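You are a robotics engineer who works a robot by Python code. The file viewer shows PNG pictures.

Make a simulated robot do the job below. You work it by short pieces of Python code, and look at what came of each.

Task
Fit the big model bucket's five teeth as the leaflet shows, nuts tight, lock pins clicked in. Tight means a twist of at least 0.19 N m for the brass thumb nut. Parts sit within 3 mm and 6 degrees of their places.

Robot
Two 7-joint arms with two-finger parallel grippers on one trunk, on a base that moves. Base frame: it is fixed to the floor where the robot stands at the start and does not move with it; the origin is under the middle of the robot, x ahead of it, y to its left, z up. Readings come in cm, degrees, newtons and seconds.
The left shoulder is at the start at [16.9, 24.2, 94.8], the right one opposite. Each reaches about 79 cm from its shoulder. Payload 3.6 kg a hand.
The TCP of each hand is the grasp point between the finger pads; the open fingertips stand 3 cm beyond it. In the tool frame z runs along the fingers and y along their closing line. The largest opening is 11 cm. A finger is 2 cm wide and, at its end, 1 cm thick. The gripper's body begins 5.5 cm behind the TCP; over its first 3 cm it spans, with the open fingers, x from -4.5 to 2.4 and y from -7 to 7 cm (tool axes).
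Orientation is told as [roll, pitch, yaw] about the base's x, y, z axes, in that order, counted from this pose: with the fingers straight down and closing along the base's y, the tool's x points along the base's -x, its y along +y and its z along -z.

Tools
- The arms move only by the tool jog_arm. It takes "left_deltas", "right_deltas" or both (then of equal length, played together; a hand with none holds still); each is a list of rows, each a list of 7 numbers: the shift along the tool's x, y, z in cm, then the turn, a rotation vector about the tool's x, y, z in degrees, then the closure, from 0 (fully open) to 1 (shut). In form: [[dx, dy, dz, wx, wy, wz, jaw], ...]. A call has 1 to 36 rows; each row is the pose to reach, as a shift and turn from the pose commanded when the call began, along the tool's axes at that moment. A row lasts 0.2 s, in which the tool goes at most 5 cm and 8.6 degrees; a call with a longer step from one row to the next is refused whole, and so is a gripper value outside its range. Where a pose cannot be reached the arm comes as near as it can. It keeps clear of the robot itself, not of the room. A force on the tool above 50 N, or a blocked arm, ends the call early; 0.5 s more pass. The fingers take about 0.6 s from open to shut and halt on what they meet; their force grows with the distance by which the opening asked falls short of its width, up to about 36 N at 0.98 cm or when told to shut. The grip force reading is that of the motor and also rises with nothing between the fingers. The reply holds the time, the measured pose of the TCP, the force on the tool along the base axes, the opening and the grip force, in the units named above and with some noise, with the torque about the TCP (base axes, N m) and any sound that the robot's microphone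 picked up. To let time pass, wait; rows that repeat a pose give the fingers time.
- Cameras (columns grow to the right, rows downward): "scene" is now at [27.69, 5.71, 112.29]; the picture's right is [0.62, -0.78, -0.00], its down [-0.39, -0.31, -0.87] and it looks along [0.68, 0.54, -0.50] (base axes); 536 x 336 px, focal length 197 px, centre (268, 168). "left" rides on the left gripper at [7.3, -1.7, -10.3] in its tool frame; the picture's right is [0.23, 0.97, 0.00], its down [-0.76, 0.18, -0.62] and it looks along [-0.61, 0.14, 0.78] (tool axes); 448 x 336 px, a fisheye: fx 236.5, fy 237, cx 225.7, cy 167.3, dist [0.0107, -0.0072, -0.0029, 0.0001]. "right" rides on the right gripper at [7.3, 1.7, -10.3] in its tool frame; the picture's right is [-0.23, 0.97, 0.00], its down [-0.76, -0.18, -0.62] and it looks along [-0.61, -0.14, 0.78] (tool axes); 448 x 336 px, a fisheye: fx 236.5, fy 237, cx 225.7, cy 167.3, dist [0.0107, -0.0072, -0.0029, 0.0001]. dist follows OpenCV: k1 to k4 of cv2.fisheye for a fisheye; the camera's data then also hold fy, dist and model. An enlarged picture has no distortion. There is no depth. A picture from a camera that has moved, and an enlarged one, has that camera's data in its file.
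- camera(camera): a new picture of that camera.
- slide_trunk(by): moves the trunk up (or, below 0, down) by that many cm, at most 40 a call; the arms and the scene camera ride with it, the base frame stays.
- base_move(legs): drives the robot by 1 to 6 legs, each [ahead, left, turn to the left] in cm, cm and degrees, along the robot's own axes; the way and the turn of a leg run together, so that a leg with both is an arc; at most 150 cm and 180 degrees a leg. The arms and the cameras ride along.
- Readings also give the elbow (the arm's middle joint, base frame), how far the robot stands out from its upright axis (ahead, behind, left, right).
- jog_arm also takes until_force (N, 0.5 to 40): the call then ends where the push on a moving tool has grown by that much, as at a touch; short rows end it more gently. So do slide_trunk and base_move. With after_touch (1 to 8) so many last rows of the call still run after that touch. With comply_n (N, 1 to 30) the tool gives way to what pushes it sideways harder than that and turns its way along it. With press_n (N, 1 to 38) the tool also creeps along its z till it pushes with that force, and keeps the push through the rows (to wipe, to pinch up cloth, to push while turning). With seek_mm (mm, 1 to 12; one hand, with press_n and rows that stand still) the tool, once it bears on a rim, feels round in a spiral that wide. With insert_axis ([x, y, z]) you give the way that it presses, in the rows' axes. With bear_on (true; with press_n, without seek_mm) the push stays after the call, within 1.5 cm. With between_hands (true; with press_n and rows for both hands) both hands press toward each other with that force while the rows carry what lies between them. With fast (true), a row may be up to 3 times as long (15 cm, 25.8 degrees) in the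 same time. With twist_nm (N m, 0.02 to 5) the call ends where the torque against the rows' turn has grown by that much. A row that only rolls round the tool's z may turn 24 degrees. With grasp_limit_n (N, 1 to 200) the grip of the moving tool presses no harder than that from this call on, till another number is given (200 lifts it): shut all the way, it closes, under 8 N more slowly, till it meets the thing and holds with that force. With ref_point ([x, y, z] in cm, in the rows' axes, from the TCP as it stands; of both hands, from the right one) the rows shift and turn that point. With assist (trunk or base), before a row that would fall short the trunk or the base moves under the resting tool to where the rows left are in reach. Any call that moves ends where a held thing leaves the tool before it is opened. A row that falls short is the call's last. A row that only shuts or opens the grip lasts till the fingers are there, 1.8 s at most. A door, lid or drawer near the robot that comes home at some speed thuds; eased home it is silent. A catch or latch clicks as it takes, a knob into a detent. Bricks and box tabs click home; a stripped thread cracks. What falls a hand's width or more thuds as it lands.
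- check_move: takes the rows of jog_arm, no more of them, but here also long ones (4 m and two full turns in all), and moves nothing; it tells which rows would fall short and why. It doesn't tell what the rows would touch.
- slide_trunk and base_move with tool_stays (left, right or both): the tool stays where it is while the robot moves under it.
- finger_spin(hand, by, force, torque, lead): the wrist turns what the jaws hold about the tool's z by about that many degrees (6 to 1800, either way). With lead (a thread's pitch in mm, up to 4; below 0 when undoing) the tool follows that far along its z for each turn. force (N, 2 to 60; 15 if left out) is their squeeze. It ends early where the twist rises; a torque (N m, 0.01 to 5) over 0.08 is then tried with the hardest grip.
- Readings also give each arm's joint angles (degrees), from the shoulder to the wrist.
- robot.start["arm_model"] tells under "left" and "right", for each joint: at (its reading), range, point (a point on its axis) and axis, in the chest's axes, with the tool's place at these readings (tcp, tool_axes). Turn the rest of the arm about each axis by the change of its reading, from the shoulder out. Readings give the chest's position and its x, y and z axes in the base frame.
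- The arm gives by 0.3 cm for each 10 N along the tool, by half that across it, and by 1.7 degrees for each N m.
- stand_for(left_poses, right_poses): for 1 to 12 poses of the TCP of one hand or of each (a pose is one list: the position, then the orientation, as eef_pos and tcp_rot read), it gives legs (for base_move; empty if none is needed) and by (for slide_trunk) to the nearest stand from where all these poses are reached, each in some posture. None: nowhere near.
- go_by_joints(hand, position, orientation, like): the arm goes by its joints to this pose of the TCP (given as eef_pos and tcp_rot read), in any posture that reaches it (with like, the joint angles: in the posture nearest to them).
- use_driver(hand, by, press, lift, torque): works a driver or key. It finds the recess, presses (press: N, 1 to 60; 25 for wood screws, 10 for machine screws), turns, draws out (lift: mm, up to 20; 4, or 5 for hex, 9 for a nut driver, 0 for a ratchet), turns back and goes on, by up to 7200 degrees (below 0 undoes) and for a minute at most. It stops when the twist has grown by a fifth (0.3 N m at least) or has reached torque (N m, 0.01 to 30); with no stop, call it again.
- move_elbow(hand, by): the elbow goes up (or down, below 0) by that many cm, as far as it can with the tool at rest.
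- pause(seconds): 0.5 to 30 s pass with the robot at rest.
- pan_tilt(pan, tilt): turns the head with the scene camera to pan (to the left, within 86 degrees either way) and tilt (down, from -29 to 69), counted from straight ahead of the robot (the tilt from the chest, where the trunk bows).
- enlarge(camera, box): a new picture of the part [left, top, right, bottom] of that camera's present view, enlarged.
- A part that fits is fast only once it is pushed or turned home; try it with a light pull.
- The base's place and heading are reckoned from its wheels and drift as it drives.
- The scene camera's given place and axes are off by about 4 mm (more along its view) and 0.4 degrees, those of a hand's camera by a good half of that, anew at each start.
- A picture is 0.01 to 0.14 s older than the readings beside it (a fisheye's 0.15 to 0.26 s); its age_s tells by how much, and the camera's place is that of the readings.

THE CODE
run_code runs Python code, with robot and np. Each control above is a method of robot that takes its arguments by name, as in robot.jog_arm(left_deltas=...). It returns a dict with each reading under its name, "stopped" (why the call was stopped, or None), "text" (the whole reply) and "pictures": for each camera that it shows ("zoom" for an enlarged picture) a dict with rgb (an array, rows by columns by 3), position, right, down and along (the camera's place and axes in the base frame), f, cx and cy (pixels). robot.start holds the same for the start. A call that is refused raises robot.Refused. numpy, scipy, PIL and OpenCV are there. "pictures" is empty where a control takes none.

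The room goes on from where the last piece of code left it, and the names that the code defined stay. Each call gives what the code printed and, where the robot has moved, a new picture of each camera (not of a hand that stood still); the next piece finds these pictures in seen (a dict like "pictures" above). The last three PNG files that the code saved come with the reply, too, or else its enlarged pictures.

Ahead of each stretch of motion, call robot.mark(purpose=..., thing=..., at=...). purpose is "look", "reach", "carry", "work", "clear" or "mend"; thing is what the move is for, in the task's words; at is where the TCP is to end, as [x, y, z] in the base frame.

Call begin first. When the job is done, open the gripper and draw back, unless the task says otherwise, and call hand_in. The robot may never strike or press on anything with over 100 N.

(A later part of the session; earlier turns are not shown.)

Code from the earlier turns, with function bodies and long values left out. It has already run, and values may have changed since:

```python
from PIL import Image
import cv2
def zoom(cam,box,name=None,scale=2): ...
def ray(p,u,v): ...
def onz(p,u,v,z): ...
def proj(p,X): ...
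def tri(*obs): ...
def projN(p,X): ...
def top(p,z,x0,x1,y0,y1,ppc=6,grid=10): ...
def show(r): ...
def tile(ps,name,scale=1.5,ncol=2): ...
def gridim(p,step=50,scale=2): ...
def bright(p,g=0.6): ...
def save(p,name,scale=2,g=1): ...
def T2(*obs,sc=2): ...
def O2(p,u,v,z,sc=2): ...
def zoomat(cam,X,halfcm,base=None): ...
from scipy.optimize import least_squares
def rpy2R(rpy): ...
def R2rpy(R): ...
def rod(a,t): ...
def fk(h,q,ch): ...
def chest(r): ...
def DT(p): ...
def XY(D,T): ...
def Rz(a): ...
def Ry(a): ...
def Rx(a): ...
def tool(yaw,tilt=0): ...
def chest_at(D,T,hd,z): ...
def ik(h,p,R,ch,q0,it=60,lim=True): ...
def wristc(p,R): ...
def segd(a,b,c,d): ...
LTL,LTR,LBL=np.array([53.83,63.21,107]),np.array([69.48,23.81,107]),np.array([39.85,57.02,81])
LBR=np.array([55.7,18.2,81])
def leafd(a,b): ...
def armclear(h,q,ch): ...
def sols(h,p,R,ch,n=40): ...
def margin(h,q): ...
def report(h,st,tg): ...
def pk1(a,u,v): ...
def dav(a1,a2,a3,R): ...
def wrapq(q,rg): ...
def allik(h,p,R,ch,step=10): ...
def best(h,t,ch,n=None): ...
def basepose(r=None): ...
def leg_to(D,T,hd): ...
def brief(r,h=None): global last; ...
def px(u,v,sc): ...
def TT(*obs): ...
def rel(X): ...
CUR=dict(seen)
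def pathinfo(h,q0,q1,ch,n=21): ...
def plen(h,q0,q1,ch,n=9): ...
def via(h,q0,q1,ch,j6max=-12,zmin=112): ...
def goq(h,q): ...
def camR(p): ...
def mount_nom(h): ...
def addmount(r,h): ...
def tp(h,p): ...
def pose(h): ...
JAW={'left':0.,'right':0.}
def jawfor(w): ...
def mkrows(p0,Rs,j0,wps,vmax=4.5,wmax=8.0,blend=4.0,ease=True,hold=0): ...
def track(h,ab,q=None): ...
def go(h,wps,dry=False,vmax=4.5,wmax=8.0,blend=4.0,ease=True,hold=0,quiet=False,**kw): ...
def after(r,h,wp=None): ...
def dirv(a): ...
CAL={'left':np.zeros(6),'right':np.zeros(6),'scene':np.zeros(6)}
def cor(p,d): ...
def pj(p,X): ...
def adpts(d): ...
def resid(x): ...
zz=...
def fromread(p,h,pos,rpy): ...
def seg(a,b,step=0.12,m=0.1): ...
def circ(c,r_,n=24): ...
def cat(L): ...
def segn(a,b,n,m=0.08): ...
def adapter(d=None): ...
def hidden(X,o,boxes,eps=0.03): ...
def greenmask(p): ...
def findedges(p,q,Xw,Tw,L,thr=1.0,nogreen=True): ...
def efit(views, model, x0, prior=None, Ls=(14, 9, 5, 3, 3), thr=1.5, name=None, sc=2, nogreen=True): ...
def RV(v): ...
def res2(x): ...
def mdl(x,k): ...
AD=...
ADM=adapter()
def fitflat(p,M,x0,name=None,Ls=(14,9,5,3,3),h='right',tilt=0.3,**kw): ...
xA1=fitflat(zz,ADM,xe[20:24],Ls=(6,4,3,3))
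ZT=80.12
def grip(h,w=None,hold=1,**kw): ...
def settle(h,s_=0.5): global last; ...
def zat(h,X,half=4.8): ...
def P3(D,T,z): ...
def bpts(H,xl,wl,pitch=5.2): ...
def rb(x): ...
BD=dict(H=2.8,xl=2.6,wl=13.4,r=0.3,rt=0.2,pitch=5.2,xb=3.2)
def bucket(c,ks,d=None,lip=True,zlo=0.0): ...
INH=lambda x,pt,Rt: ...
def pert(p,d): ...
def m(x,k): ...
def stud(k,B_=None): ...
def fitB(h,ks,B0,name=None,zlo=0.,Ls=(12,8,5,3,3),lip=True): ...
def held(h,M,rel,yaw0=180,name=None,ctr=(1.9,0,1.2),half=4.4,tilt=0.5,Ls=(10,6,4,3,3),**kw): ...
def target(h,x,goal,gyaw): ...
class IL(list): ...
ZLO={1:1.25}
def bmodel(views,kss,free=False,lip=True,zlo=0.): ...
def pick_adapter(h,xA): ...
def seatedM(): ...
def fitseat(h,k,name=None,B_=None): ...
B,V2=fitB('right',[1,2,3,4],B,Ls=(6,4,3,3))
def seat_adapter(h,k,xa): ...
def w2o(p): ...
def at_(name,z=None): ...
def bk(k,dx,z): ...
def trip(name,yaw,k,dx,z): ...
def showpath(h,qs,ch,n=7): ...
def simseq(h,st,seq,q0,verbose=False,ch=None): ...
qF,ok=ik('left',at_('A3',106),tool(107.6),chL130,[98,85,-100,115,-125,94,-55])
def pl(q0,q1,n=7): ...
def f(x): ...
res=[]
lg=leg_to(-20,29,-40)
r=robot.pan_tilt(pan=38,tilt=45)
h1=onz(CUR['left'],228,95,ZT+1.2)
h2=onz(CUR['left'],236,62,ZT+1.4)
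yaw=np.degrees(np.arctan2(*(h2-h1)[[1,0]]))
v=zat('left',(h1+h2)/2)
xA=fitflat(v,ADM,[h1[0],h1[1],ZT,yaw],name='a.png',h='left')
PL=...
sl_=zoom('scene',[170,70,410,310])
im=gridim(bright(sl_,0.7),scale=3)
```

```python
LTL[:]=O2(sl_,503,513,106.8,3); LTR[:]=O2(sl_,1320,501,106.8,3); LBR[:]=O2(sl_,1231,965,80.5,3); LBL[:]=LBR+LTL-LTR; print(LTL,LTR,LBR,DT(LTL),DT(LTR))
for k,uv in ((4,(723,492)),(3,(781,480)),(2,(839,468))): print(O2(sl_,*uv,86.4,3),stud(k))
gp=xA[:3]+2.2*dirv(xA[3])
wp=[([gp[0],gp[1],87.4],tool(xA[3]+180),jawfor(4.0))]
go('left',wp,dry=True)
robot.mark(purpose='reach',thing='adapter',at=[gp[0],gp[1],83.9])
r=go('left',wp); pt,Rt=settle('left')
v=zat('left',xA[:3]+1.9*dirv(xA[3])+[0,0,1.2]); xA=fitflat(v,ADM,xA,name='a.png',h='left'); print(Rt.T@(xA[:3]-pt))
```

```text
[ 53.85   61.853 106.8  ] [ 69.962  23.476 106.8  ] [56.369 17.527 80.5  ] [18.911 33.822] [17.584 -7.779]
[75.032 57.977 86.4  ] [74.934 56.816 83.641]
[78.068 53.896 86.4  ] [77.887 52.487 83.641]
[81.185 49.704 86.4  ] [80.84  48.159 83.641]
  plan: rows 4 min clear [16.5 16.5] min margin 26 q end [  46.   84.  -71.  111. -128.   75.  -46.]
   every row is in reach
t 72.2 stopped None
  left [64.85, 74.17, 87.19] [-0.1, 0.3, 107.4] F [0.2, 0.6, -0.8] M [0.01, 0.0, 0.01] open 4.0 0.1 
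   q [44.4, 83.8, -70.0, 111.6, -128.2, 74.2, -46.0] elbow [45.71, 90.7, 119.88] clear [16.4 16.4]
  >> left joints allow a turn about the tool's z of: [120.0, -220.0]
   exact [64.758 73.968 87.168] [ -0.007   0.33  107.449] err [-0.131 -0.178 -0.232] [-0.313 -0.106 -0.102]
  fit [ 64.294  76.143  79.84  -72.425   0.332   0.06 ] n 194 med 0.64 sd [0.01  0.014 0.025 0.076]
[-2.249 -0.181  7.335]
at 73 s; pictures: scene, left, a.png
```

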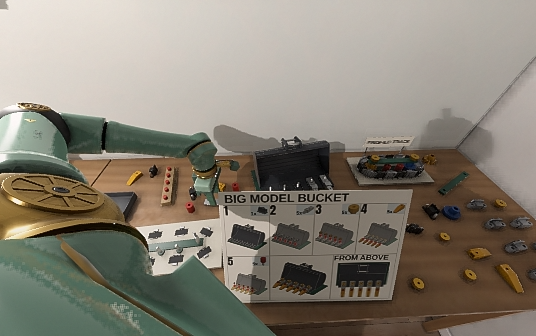

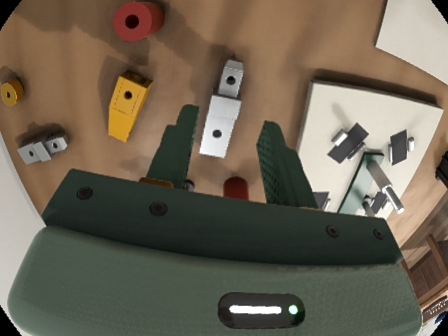

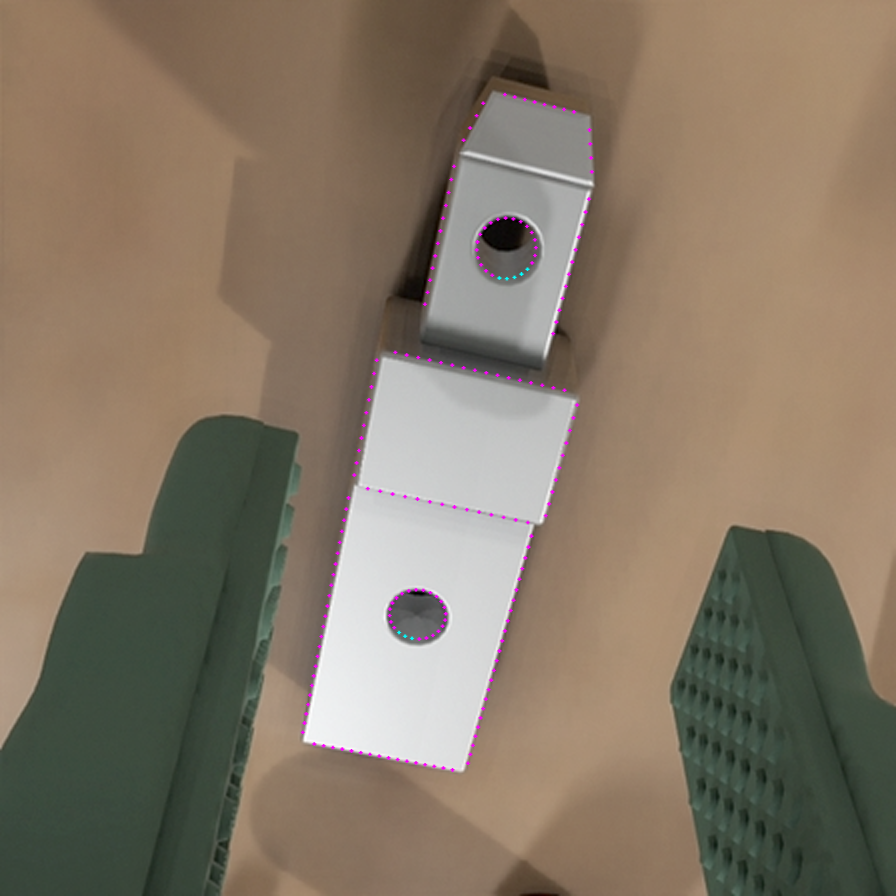

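```python
def adM(e,seated=False):
    d=dict(AD); d['w']+=e[0]; d['wn']+=e[0]; d['wt']+=e[0]; d['xt']-=e[1]; d['xtip']+=e[1]; d['xc1']+=e[2]; d['xc0']-=e[1]; d['r1']+=e[3]; d['r2']+=e[4]
    X,T,Bx=adapter(d)
    if seated: m=np.ones(len(X),bool); m[-48:-24]=False; X,T=X[m],T[m]
    return X,T,Bx
class PM:
    def __init__(s,f,sig): s.f=f; s.sig=np.array(sig,float)
def fitflat(p,M,x0,name=None,Ls=(14,9,5,3,3),h='right',tilt=0.3,**kw):
    if not isinstance(M,PM): M=PM(lambda e,M=M:M,[])
    n=len(M.sig)
    x,info=efit([(p,cor(p,CAL[h]))],lambda x,k:(*M.f(x[6:]),RV([x[4],x[5],0])@Rz(x[3]),x[:3]),list(x0)[:4]+[0,0]+[0]*n,prior=lambda x:np.r_[x[4:6]/tilt,x[6:]/M.sig],name=name,Ls=Ls,**kw)
    print('  fit',x,'n',info['n'],'med %.2f'%info['med'],'sd',info['sd'][:4]); return x[:6]
ADM=PM(adM,[.01,.005,.01,.02,.02]); ADS=PM(lambda e:adM(e,True),[.01,.005,.01,.02,.02])
xA=fitflat(v,ADM,xA,h='left',Ls=(8,5,3,3)); x=fitflat(zz,ADM,xA1,Ls=(8,5,3,3))
for uv in ((298,433),(733,527),(671,693)):
    o_,d_=ray(v,*px(*uv,2)); o_=Rt.T@(o_-pt); d_=Rt.T@d_; print('finger corner at z=3',o_+d_*(3-o_[2])/d_[2])
xa,relA=pick_adapter('left',xA)
B=np.array([81.0,49.6,83.6,35.3])
pt,Rt=pose('left')
tgt=target('left',xa,stud(2)+[0,0,BD['H']+3.0],B[3]+180)
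wp=[(pt+[0,0,9],Rt),(P3(33.5,25,95),tool(60)),(tgt[0]+[0,0,1.5],tgt[1]),tgt]
rows=go('left',wp,dry=True)
```

```text
fit [ 64.294  76.128  79.879 -72.628   0.175   0.022  -0.022  -0.001  -0.003   0.025   0.027] n 193 med 0.16 sd [0.011 0.019 0.035 0.062]
  fit [ 69.761   6.897  80.166 -28.535   0.135  -0.078   0.016  -0.005  -0.003   0.013   0.002] n 202 med 0.17 sd [0.014 0.012 0.032 0.059]
finger corner at z=3 [ 1.213 -1.937  3.   ]
finger corner at z=3 [1.217 2.293 3.   ]
finger corner at z=3 [-0.738  2.295  3.   ]
t 73.6 stopped None
  left [65.01, 74.27, 83.87] [0.0, -0.3, 107.6] F [1.0, 0.3, -0.6] M [0.01, 0.03, -0.03] open 4.0 0.1 
   q [42.1, 80.0, -71.3, 106.6, -129.7, 70.9, -45.3] elbow [46.36, 90.11, 118.18] clear [17.1 17.2]
  >> left joints allow a turn about the tool's z of: [130.0, -220.0]
   exact [65.101 74.191 83.801] [ -0.099  -0.424 107.473] err [0.149 0.162 0.122] [0.434 0.032 0.1  ]
  fit [ 64.335  76.104  79.916 -72.556  -0.177  -0.132  -0.028  -0.     -0.024   0.028   0.033] n 202 med 0.20 sd [0.013 0.022 0.032 0.065]
t 74.4 stopped None
  left [65.02, 74.26, 83.85] [0.0, -0.3, 107.6] F [-0.2, 0.1, 0.5] M [-0.01, 0.01, 0.0] open 2.1 36.3 
   q [42.1, 80.0, -71.3, 106.6, -129.8, 70.9, -45.3] elbow [46.57, 90.07, 118.0] clear [17.1 17.2]
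  >> left joints allow a turn about the tool's z of: [130.0, -220.0]
   exact [65.102 74.174 83.783] [ -0.105  -0.439 107.465]
  fit [ 64.344  76.085  80.008 287.41   -0.154  -0.229  -0.017  -0.     -0.008   0.025   0.033] n 149 med 0.34 sd [0.015 0.023 0.032 0.078]
  in hand [-2.022  0.157  3.79 ] dyaw -0.06
  to go [ 16.656 -26.485   9.362] turn -72.11
  plan: rows 13 min clear [12.5 14.9] min margin 24 q end [  75.   36.  -78.   77. -139.  104. -121.]
   every row is in reach
at 74 s; pictures: scene, left, a.png
```

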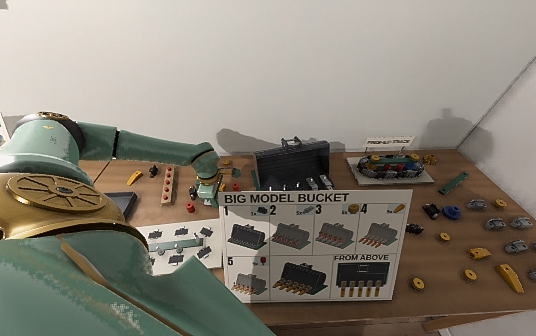

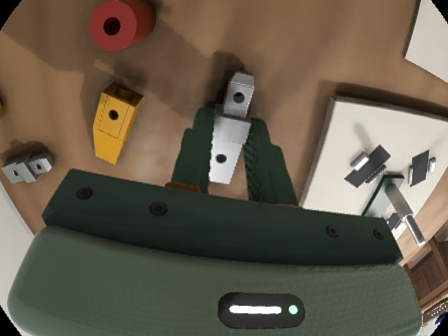

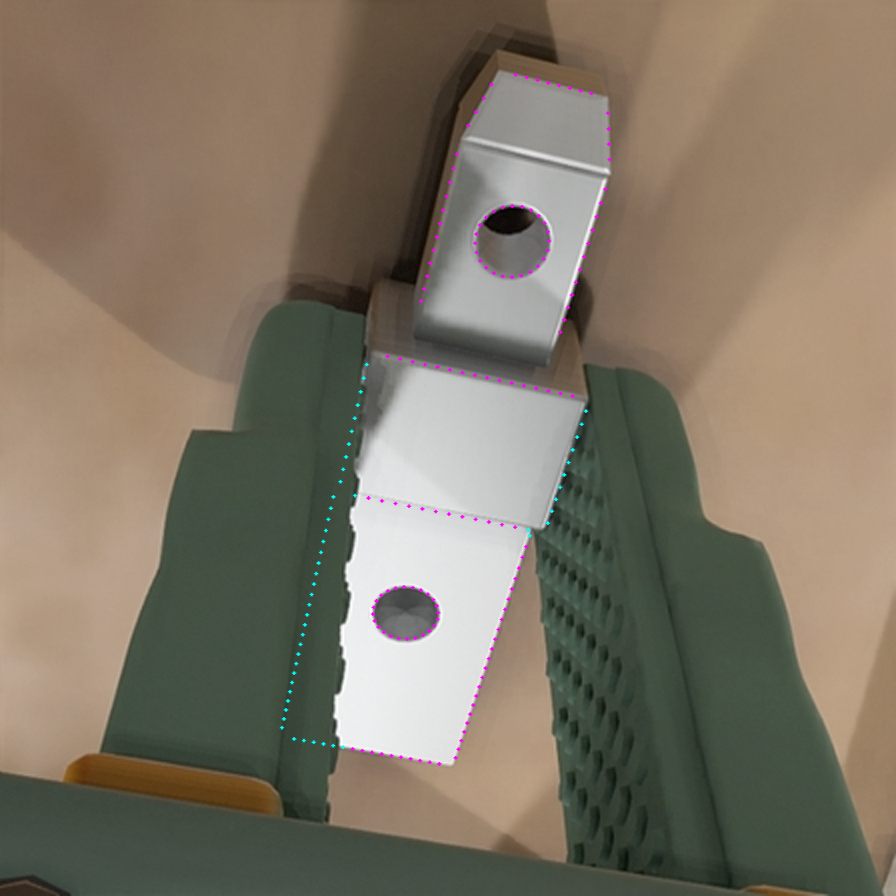

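```python
OFF={'left':np.array([.24,.17,0]),'right':np.array([.17,.07,0])}
robot.mark(purpose='carry',thing='adapter',at=list((tgt[0]-[0,0,5.7]).round(1)))
r=go('left',wp); pt,Rt=settle('left')
ims=IL(); B,V2=fitB('left',[0,1,3,4],B,name=ims,Ls=(40,30,20,12,8,5,3,3)); xa,relA=held('left',ADM,relA,name=ims); tile(ims[:4],'a.png',1,2)
print(stud(2)-xa[:3],B[3]+180-xa[3])
```

```text
t 77.5 stopped None
  left [79.37, 48.48, 93.6] [-0.5, 0.2, 35.3] F [0.2, 0.0, 0.2] M [-0.02, 0.02, 0.04] open 2.1 36.1 
   q [76.0, 36.5, -79.4, 78.3, -136.9, 102.5, -119.5] elbow [61.21, 71.05, 115.65] clear [13.  18.3]
  >> left joints allow a turn about the tool's z of: [60.0, -300.0]
   exact [79.341 48.386 93.549] [-0.462  0.214 35.306] err [-0.101  0.084  0.389] [-0.501 -0.092 -0.048]
  bucket [80.784 49.302 83.584 36.768 -0.823 -0.429] n 94 med 0.54 sd [0.005 0.006 0.007 0.036]
  fit [ 81.058  49.708  89.687 215.327  -0.297   0.015  -0.009  -0.002  -0.003   0.015   0.011] n 148 med 0.09 sd [0.017 0.017 0.029 0.072]
  in hand [-2.056  0.17   3.853] dyaw -0.09
[-0.274 -0.406 -6.103] 1.4408114900679436
at 78 s; pictures: scene, left, a.png
```

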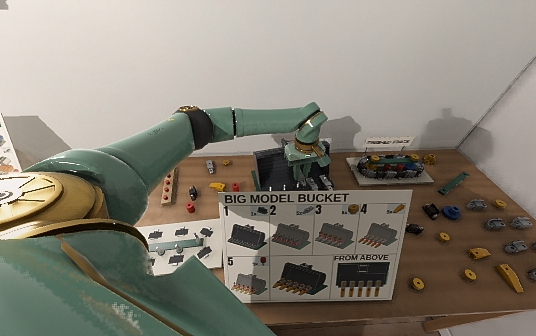

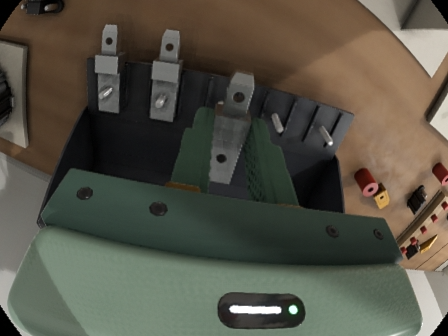

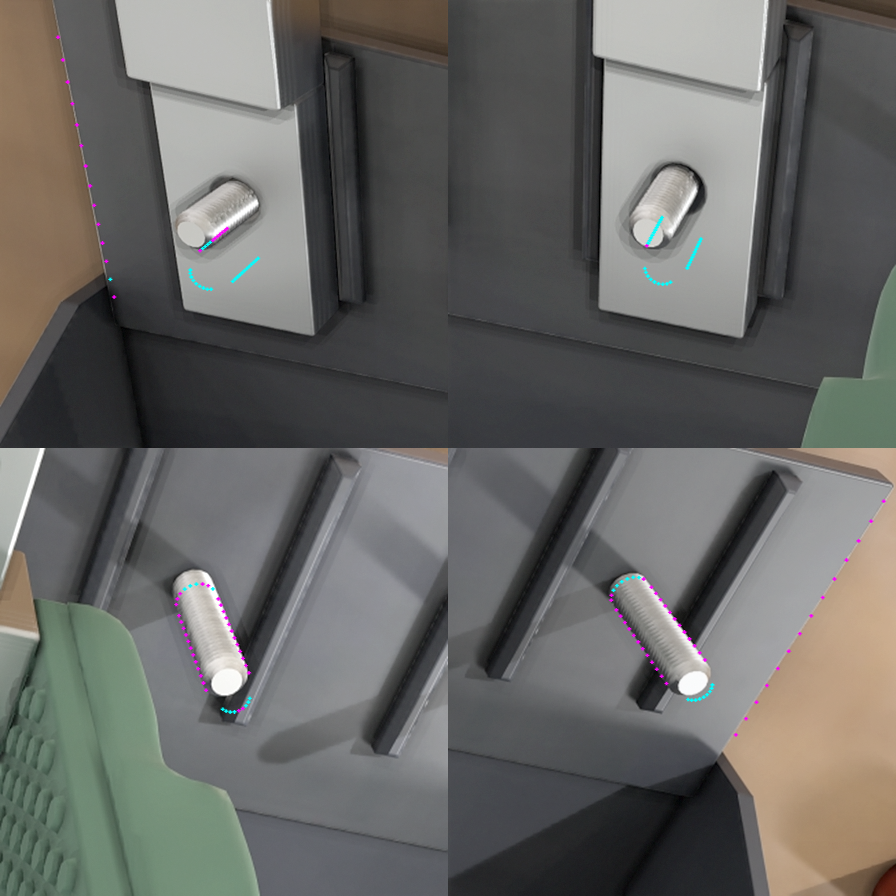

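```python
def initB(obs,B0):
    def f(x): return np.concatenate([(pj(p,stud(k,x)+[0,0,BD['H']])[0]-uv) for p,k,uv in obs])
    o=least_squares(f,B0); print('  init',o.x,o.fun.round(1)); return o.x
B=initB([(V2[0],0,(191,233)),(V2[1],1,(200,232)),(V2[2],3,(227,234)),(V2[3],4,(244,235))],B)
ims=IL(); B,V2=fitB('left',[0,1,3,4],B,name=ims,Ls=(5,4,3,3)); tile(ims[:4],'a.png',1,2)
x=fitseat('left',0,'b.png'); x=fitseat('left',1)
print(stud(2)-xa[:3],B[3]+180-xa[3])
```

```text
init [80.599 48.974 83.56  35.542] [-0.   0.1  0.2 -0.1 -0.4 -0.2  0.3  0.3]
  bucket [80.607 48.983 83.554 35.604  0.171 -0.107] n 165 med 0.27 sd [0.004 0.003 0.004 0.021]
  fit [ 86.671  40.442  83.609 215.503   0.074  -0.127  -0.01   -0.002  -0.004   0.      0.01 ] n 178 med 0.12 sd [0.021 0.009 0.035 0.1  ]
  seat 0 rel [-0.042  0.005  0.055] yaw -0.10
  fit [ 83.572  44.735  83.597 215.618   0.082  -0.134  -0.012  -0.003  -0.005   0.      0.01 ] n 178 med 0.11 sd [0.015 0.006 0.033 0.061]
  seat 1 rel [-0.063  0.06   0.043] yaw 0.01
[-0.451 -0.725 -6.134] 0.2769524977503295
at 78 s; pictures: a.png, b.png
```

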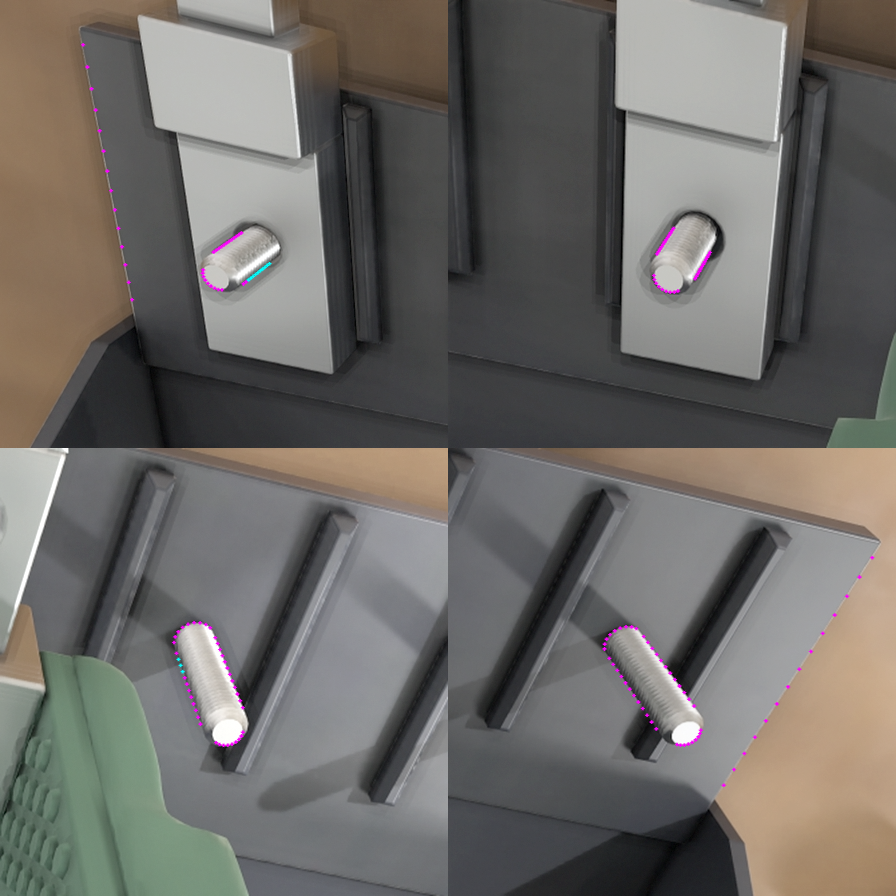

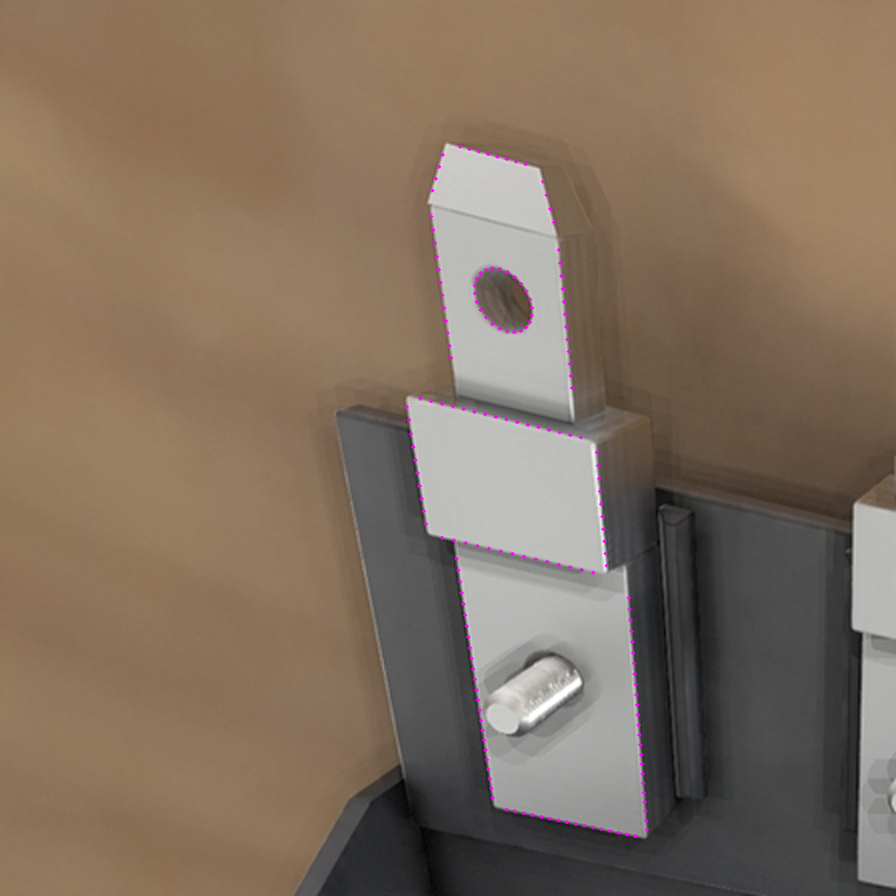

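```python
def elbow(h,by):
    r=robot.move_elbow(hand=h,by=by); after(r,h); return r
tgt=target('left',xa,stud(2)+[0,0,BD['H']+0.8],B[3]+180)
r=elbow('left',5)
r=go('left',[tgt],vmax=2.5); settle('left')
ims=IL(); B,V2=fitB('left',[0,1,3,4],B,name=ims,Ls=(16,10,6,4,3,3)); xa,relA=held('left',ADM,relA,name=ims); tile(ims[:4],'a.png',1,2)
x=fitseat('left',1)
print(stud(2)-xa[:3],B[3]+180-xa[3])
```

```text
to go [-0.451 -0.725 -2.564] turn 0.28
t 78.9 stopped None
  left [79.48, 48.28, 93.41] [-0.5, 0.2, 35.4] F [0.4, 0.0, -0.1] M [-0.02, -0.01, 0.0] open 2.1 36.6 
   q [88.9, 36.6, -100.3, 78.3, -118.4, 88.3, -111.7] elbow [62.37, 70.86, 120.16] clear [16.  18.4]
   exact [79.506 48.389 93.564] [-0.373  0.118 35.417]
t 79.9 stopped None
  left [79.0, 47.57, 90.71] [0.2, 0.2, 35.4] F [0.1, 0.2, -0.6] M [0.03, -0.01, 0.03] open 2.1 36.3 
   q [85.8, 34.3, -100.5, 76.1, -119.2, 86.0, -110.2] elbow [62.7, 69.69, 118.83] clear [14.6 17.6]
  >> left joints allow a turn about the tool's z of: [60.0, -300.0]
   exact [78.866 47.602 90.934] [ 0.097  0.224 35.363] err [-0.17  -0.043 -0.042] [-0.052  0.239 -0.333]
  bucket [80.447 48.99  83.68  35.571  0.1   -0.035] n 161 med 0.27 sd [0.004 0.003 0.003 0.023]
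  fit [ 80.44   48.927  87.101 215.3    -0.185   0.071  -0.009  -0.002  -0.004   0.015   0.012] n 148 med 0.08 sd [0.017 0.017 0.028 0.071]
  in hand [-2.057  0.166  3.846] dyaw -0.07
  fit [ 83.409  44.733  83.697 215.555   0.062  -0.11   -0.012  -0.002  -0.006   0.      0.011] n 178 med 0.10 sd [0.017 0.006 0.031 0.06 ]
  seat 1 rel [-0.067  0.055  0.017] yaw -0.02
[ 0.007  0.063 -3.421] 0.2708474874075364
at 80 s; pictures: scene, left, a.png
```

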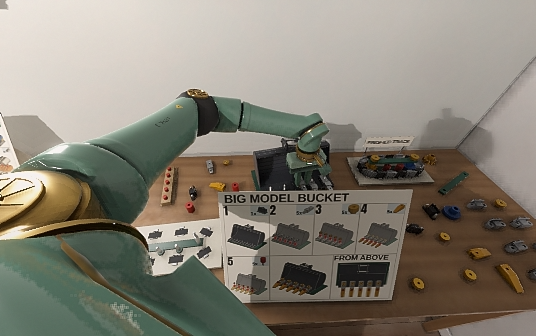

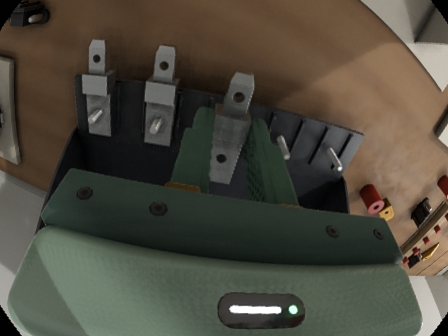

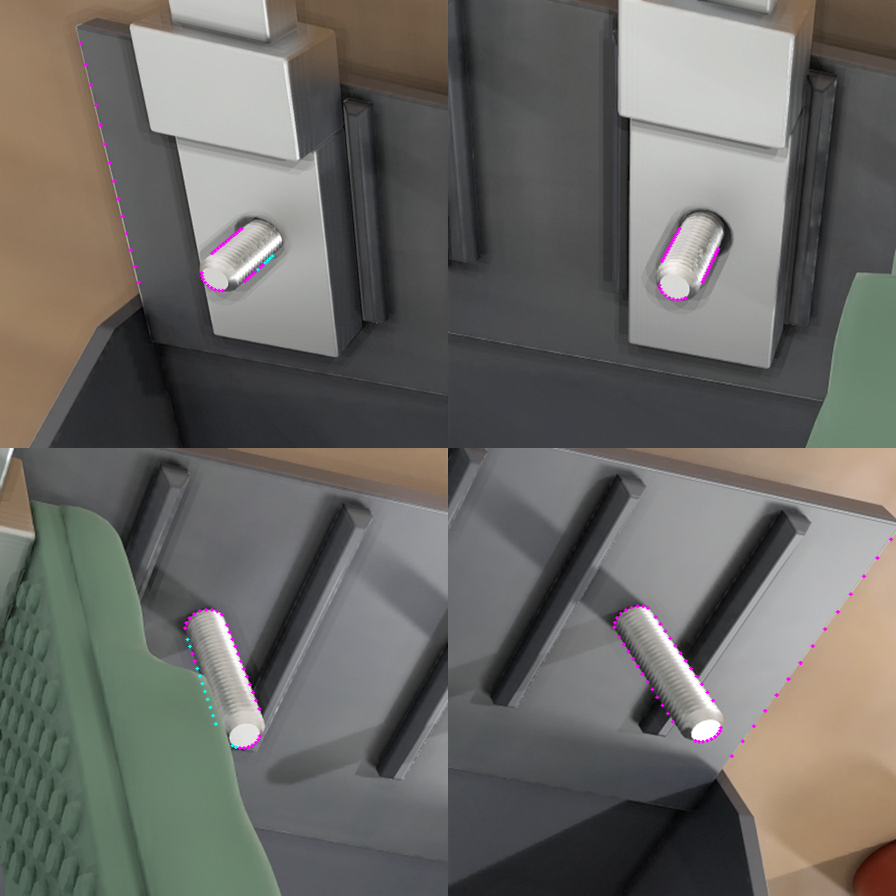

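```python
r=seat_adapter('left',2,xa)
B2,V3=fitB('left',[0,1,4],B,Ls=(16,10,6,4,3,3)); xa,relA=held('left',ADS,relA,name='a.png')
print(stud(2,B2)-xa[:3],B2[3]+180-xa[3])
xA4=fitflat(PL['A4'],ADM,np.r_[O2(PL['A4'],274,1066-672,ZT+1.1,1.5)[:2],ZT-.1,-137],h='left',name='b.png'); print(DT(xA4))
```

```text
to go [ 0.007  0.063 -0.301] turn 0.27
t 83.0 stopped stopped in row 9 (left hand): the force on the tool changed by as much as was asked; the commanded pose now lies on the row's line, as far along as the tool got
  left [79.02, 47.68, 87.34] [-0.1, -0.4, 36.0] F [-0.7, 0.0, 1.1] M [-0.04, 0.02, 0.03] open 2.1 35.9 
   q [82.0, 32.7, -100.7, 72.6, -120.0, 82.0, -109.1] elbow [62.38, 69.34, 117.13] clear [13.1 17.6]
  >> left joints allow a turn about the tool's z of: [60.0, -300.0]
  >> stopped in row 9 (left hand): the force on the tool changed by as much as was asked; the commanded pose now lies on the row's line, as far along as the tool got
   exact [78.925 47.664 87.409] [ 0.018 -0.302 36.034] err [0.053 0.008 0.184] [ 0.192 -0.235  0.391]
  bucket [80.496 48.982 83.564 35.709  0.122 -0.021] n 133 med 0.45 sd [0.005 0.004 0.004 0.029]
  fit [ 80.5    49.022  83.578 215.977   0.164  -0.294  -0.01   -0.001  -0.004   0.      0.012] n 124 med 0.07 sd [0.017 0.018 0.031 0.079]
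  in hand [-2.052  0.17   3.842] dyaw -0.06
[-0.004 -0.039 -0.014] -0.26784267653712845
  fit [  81.15    87.951   79.974 -137.597    0.058   -0.093   -0.012   -0.002   -0.001    0.013    0.018] n 177 med 0.09 sd [0.04  0.075 0.098 0.095]
[54.597 46.187]
at 83 s; pictures: scene, left, a.png, b.png
```

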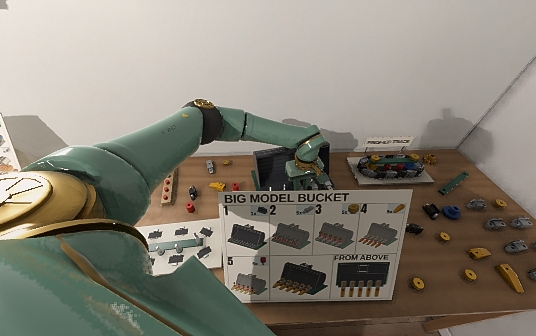

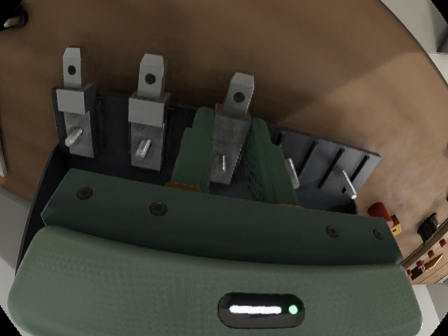

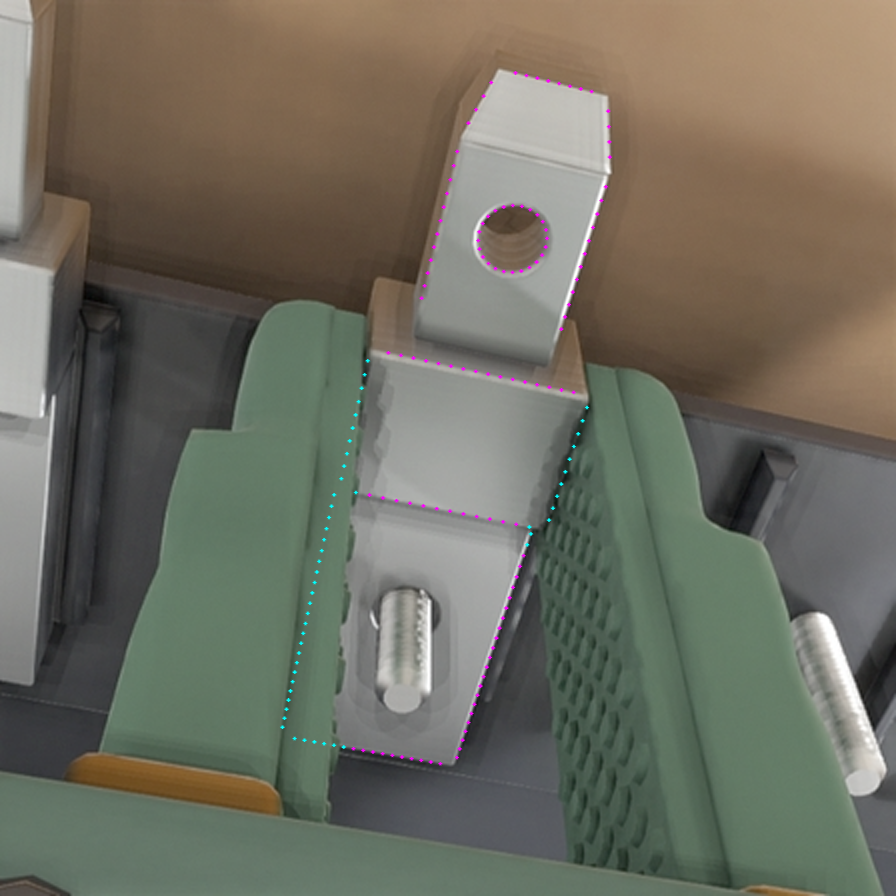

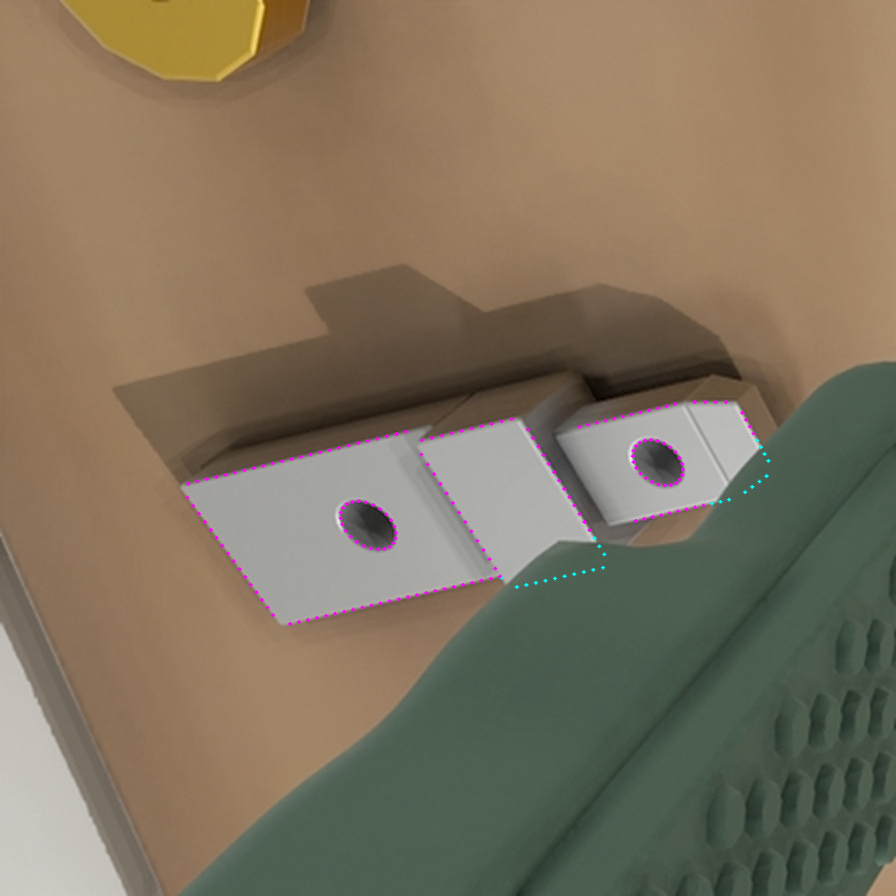

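```python
ZLO[2]=1.25
for uv in ((10,110),(270,665)): print('back edge',DT(O2(PL['N7'],*uv,80.0,1.5)))
print('N7',O2(PL['N7'],1053-672,365,81.8,1.5),DT(O2(PL['N7'],1053-672,365,81.8,1.5)))
pt,Rt=pose('left')
robot.mark(purpose='clear',thing='adapter',at=list((pt+[0,0,7]).round(1)))
r=grip('left',3.5)
xA=xA4.copy(); gp=xA[:3]+2.2*dirv(xA[3])
wp=[(pt+[0,0,8],tool(R2rpy(Rt)[2]),jawfor(3.5)),(P3(38,36,95),tool(39),jawfor(4.0)),([gp[0],gp[1],91],tool(xA[3]+180),jawfor(4.0)),([gp[0],gp[1],87.4],tool(xA[3]+180),jawfor(4.0))]
go('left',wp,dry=True,blend=6)
robot.mark(purpose='reach',thing='adapter',at=[gp[0],gp[1],83.9])
r=go('left',wp,blend=6); pt,Rt=settle('left')
v=zat('left',xA[:3]+1.9*dirv(xA[3])+[0,0,1.2]); xA=fitflat(v,ADM,xA,name='a.png',h='left'); print(Rt.T@(xA[:3]-pt))
```

```text
back edge [60.88  35.579]
back edge [60.771 46.231]
N7 [84.131 81.299 81.8  ] [54.538 38.897]
t 83.5 stopped None
  left [79.05, 47.67, 87.3] [0.0, -0.4, 36.0] F [-0.7, -1.0, 0.2] M [0.0, -0.01, 0.01] open 3.52 0.1 
   q [82.0, 32.7, -100.7, 72.5, -120.0, 82.0, -109.1] elbow [62.46, 68.96, 116.85] clear [13.1 17.7]
  >> left joints allow a turn about the tool's z of: [60.0, -300.0]
   exact [78.958 47.65  87.359] [ 0.058 -0.292 36.051]
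  plan: rows 13 min clear [14.2 17.6] min margin 18 q end [  80.   67. -105.   57.  -98.   73. -154.]
   every row is in reach
t 86.6 stopped None
  left [79.76, 86.36, 87.46] [-0.1, 0.2, 41.9] F [-1.3, 0.1, 0.3] M [0.0, 0.02, 0.03] open 3.97 0.1 
   q [78.4, 67.0, -101.7, 56.3, -100.3, 74.4, -155.1] elbow [53.72, 85.21, 118.99] clear [21.9 35.7]
  >> left joints allow a turn about the tool's z of: [10.0, -330.0]
   exact [79.696 86.201 87.609] [-0.085  0.064 42.031] err [ 0.17  -0.266  0.209] [-0.106 -0.01  -0.372]
  fit [  81.029   87.956   80.094 -137.473    0.159   -0.023    0.022   -0.005   -0.003    0.003   -0.003] n 194 med 0.16 sd [0.013 0.017 0.033 0.067]
[-2.135  0.444  7.489]
at 87 s; pictures: scene, left, a.png
```

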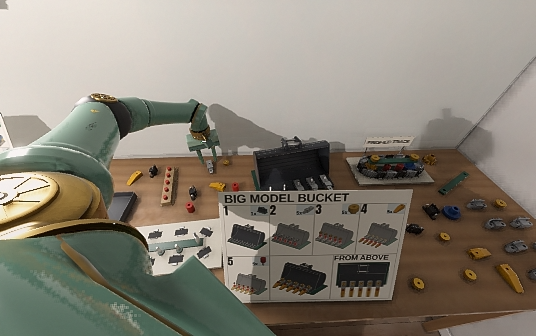

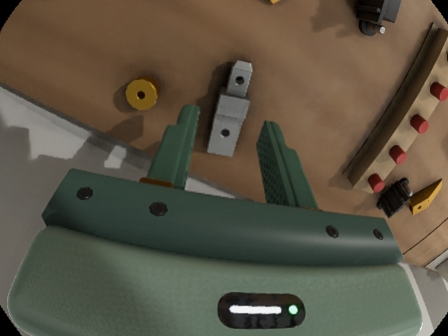

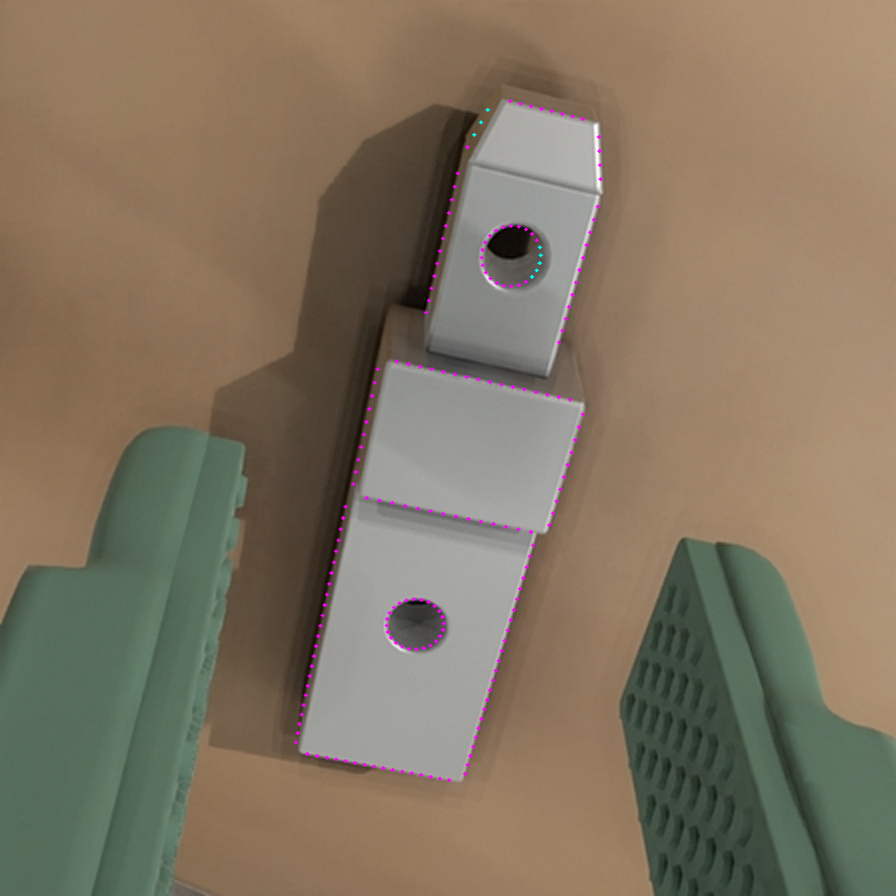

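```python
n7a=zoom('left',[108,60,176,128]); rackA=zoom('left',[340,20,448,200])
def pick_adapter(h,xA):
    Rg=tool(xA[3]+180); gp=xA[:3]+2.2*dirv(xA[3]); gp[2]=xA[2]+3.8; gp=gp-Rg@(OFF[h]*[0,1,0])
    r=go(h,[(gp,Rg)],vmax=2.0)
    v=zat(h,xA[:3]+1.9*dirv(xA[3])+[0,0,1.2]); x=fitflat(v,ADM,xA,h=h)
    assert np.linalg.norm(x[:2]-xA[:2])<0.45
    r=grip(h,hold=2); assert 1.9<r[h+'_opening']<2.4
    pt,Rt=tp(h,CUR[h]); rel=Rt.T@(x[:3]-pt); rel[1]=OFF[h][1]; return held(h,ADM,rel,name='c.png',Ls=(8,5,4,3,3))
xa,relA=pick_adapter('left',xA)
pt,Rt=pose('left'); B=B2.copy()
tgt=target('left',xa,stud(3)+[0,0,BD['H']+1.0],B[3]+180)
wp=[(pt+[0,0,6],Rt),(P3(37,35,94.5),tool(38)),(tgt[0]+[0,0,3],tgt[1]),tgt]
go('left',wp,dry=True)
robot.mark(purpose='carry',thing='adapter',at=list((tgt[0]-[0,0,3.8]).round(1)))
r=go('left',wp); settle('left')
ims=IL(); B,V2=fitB('left',[0,1,2,4],B,name=ims,Ls=(20,14,10,6,4,3,3)); xa,relA=held('left',ADM,relA,name='b.png',Ls=(6,4,3,3)); tile(ims,'a.png',1,2)
x=fitseat('left',2)
print(stud(3)-xa[:3],B[3]+180-xa[3])
```

```text
t 88.2 stopped None
  left [79.51, 86.54, 83.71] [-0.1, 0.0, 42.6] F [-0.3, 0.1, 0.6] M [0.02, -0.03, 0.0] open 3.97 0.1 
   q [72.2, 63.0, -100.3, 49.5, -95.9, 69.6, -156.6] elbow [54.55, 83.84, 116.92] clear [20.4 36. ]
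  >> left joints allow a turn about the tool's z of: [10.0, -330.0]
   exact [79.576 86.357 83.758] [-0.187  0.048 42.54 ] err [ 0.053  0.014 -0.135] [-0.17  -0.091  0.013]
  fit [  81.014   87.867   79.819 -137.48     0.099    0.032    0.022   -0.003    0.001    0.007   -0.004] n 195 med 0.20 sd [0.014 0.017 0.028 0.072]
t 88.9 stopped None
  left [79.54, 86.55, 83.7] [-0.1, 0.0, 42.6] F [0.7, 0.1, 0.5] M [0.02, 0.0, 0.01] open 2.14 35.8 
   q [72.2, 62.9, -100.3, 49.4, -95.8, 69.6, -156.6] elbow [54.77, 83.57, 116.64] clear [20.4 36. ]
  >> left joints allow a turn about the tool's z of: [10.0, -330.0]
   exact [79.608 86.363 83.742] [-0.177  0.019 42.544]
  fit [ 81.036  87.883  80.004 222.398   0.02   -0.263  -0.013  -0.003  -0.001   0.016   0.015] n 148 med 0.09 sd [0.015 0.019 0.028 0.071]
  in hand [-2.081  0.166  3.738] dyaw -0.15
  to go [ -3.598 -34.646   7.331] turn -6.69
  plan: rows 12 min clear [16.7 16.4] min margin 17 q end [  86.   44. -101.   89. -122.   86. -106.]
   every row is in reach
t 91.7 stopped None
  left [75.77, 52.16, 91.0] [0.0, -0.2, 36.0] F [-0.7, -0.2, -1.3] M [0.01, -0.01, 0.0] open 2.14 35.9 
   q [86.1, 44.6, -101.6, 89.7, -121.9, 85.2, -105.6] elbow [60.81, 75.11, 119.6] clear [16.8 16.5]
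  >> left joints allow a turn about the tool's z of: [70.0, -300.0]
   exact [75.819 52.093 90.962] [ 0.15  -0.135 36.012] err [-0.029  0.21  -0.11 ] [ 0.201 -0.022  0.156]
  bucket [80.668 48.932 83.428 35.594  0.031 -0.001] n 142 med 0.41 sd [0.004 0.003 0.005 0.024]
  fit [ 77.42   53.442  87.246 215.845   0.186  -0.292  -0.011  -0.003  -0.003   0.016   0.013] n 148 med 0.10 sd [0.017 0.017 0.028 0.071]
  in hand [-2.067  0.16   3.742] dyaw -0.14
  fit [ 80.653  48.979  83.472 215.908   0.087  -0.113  -0.011  -0.003  -0.006   0.      0.011] n 178 med 0.11 sd [0.017 0.006 0.032 0.061]
  seat 2 rel [0.015 0.046 0.044] yaw 0.31
[ 0.198 -0.249 -3.819] -0.2511587206131196
at 92 s; pictures: scene, left, c.png, b.png, a.png
```

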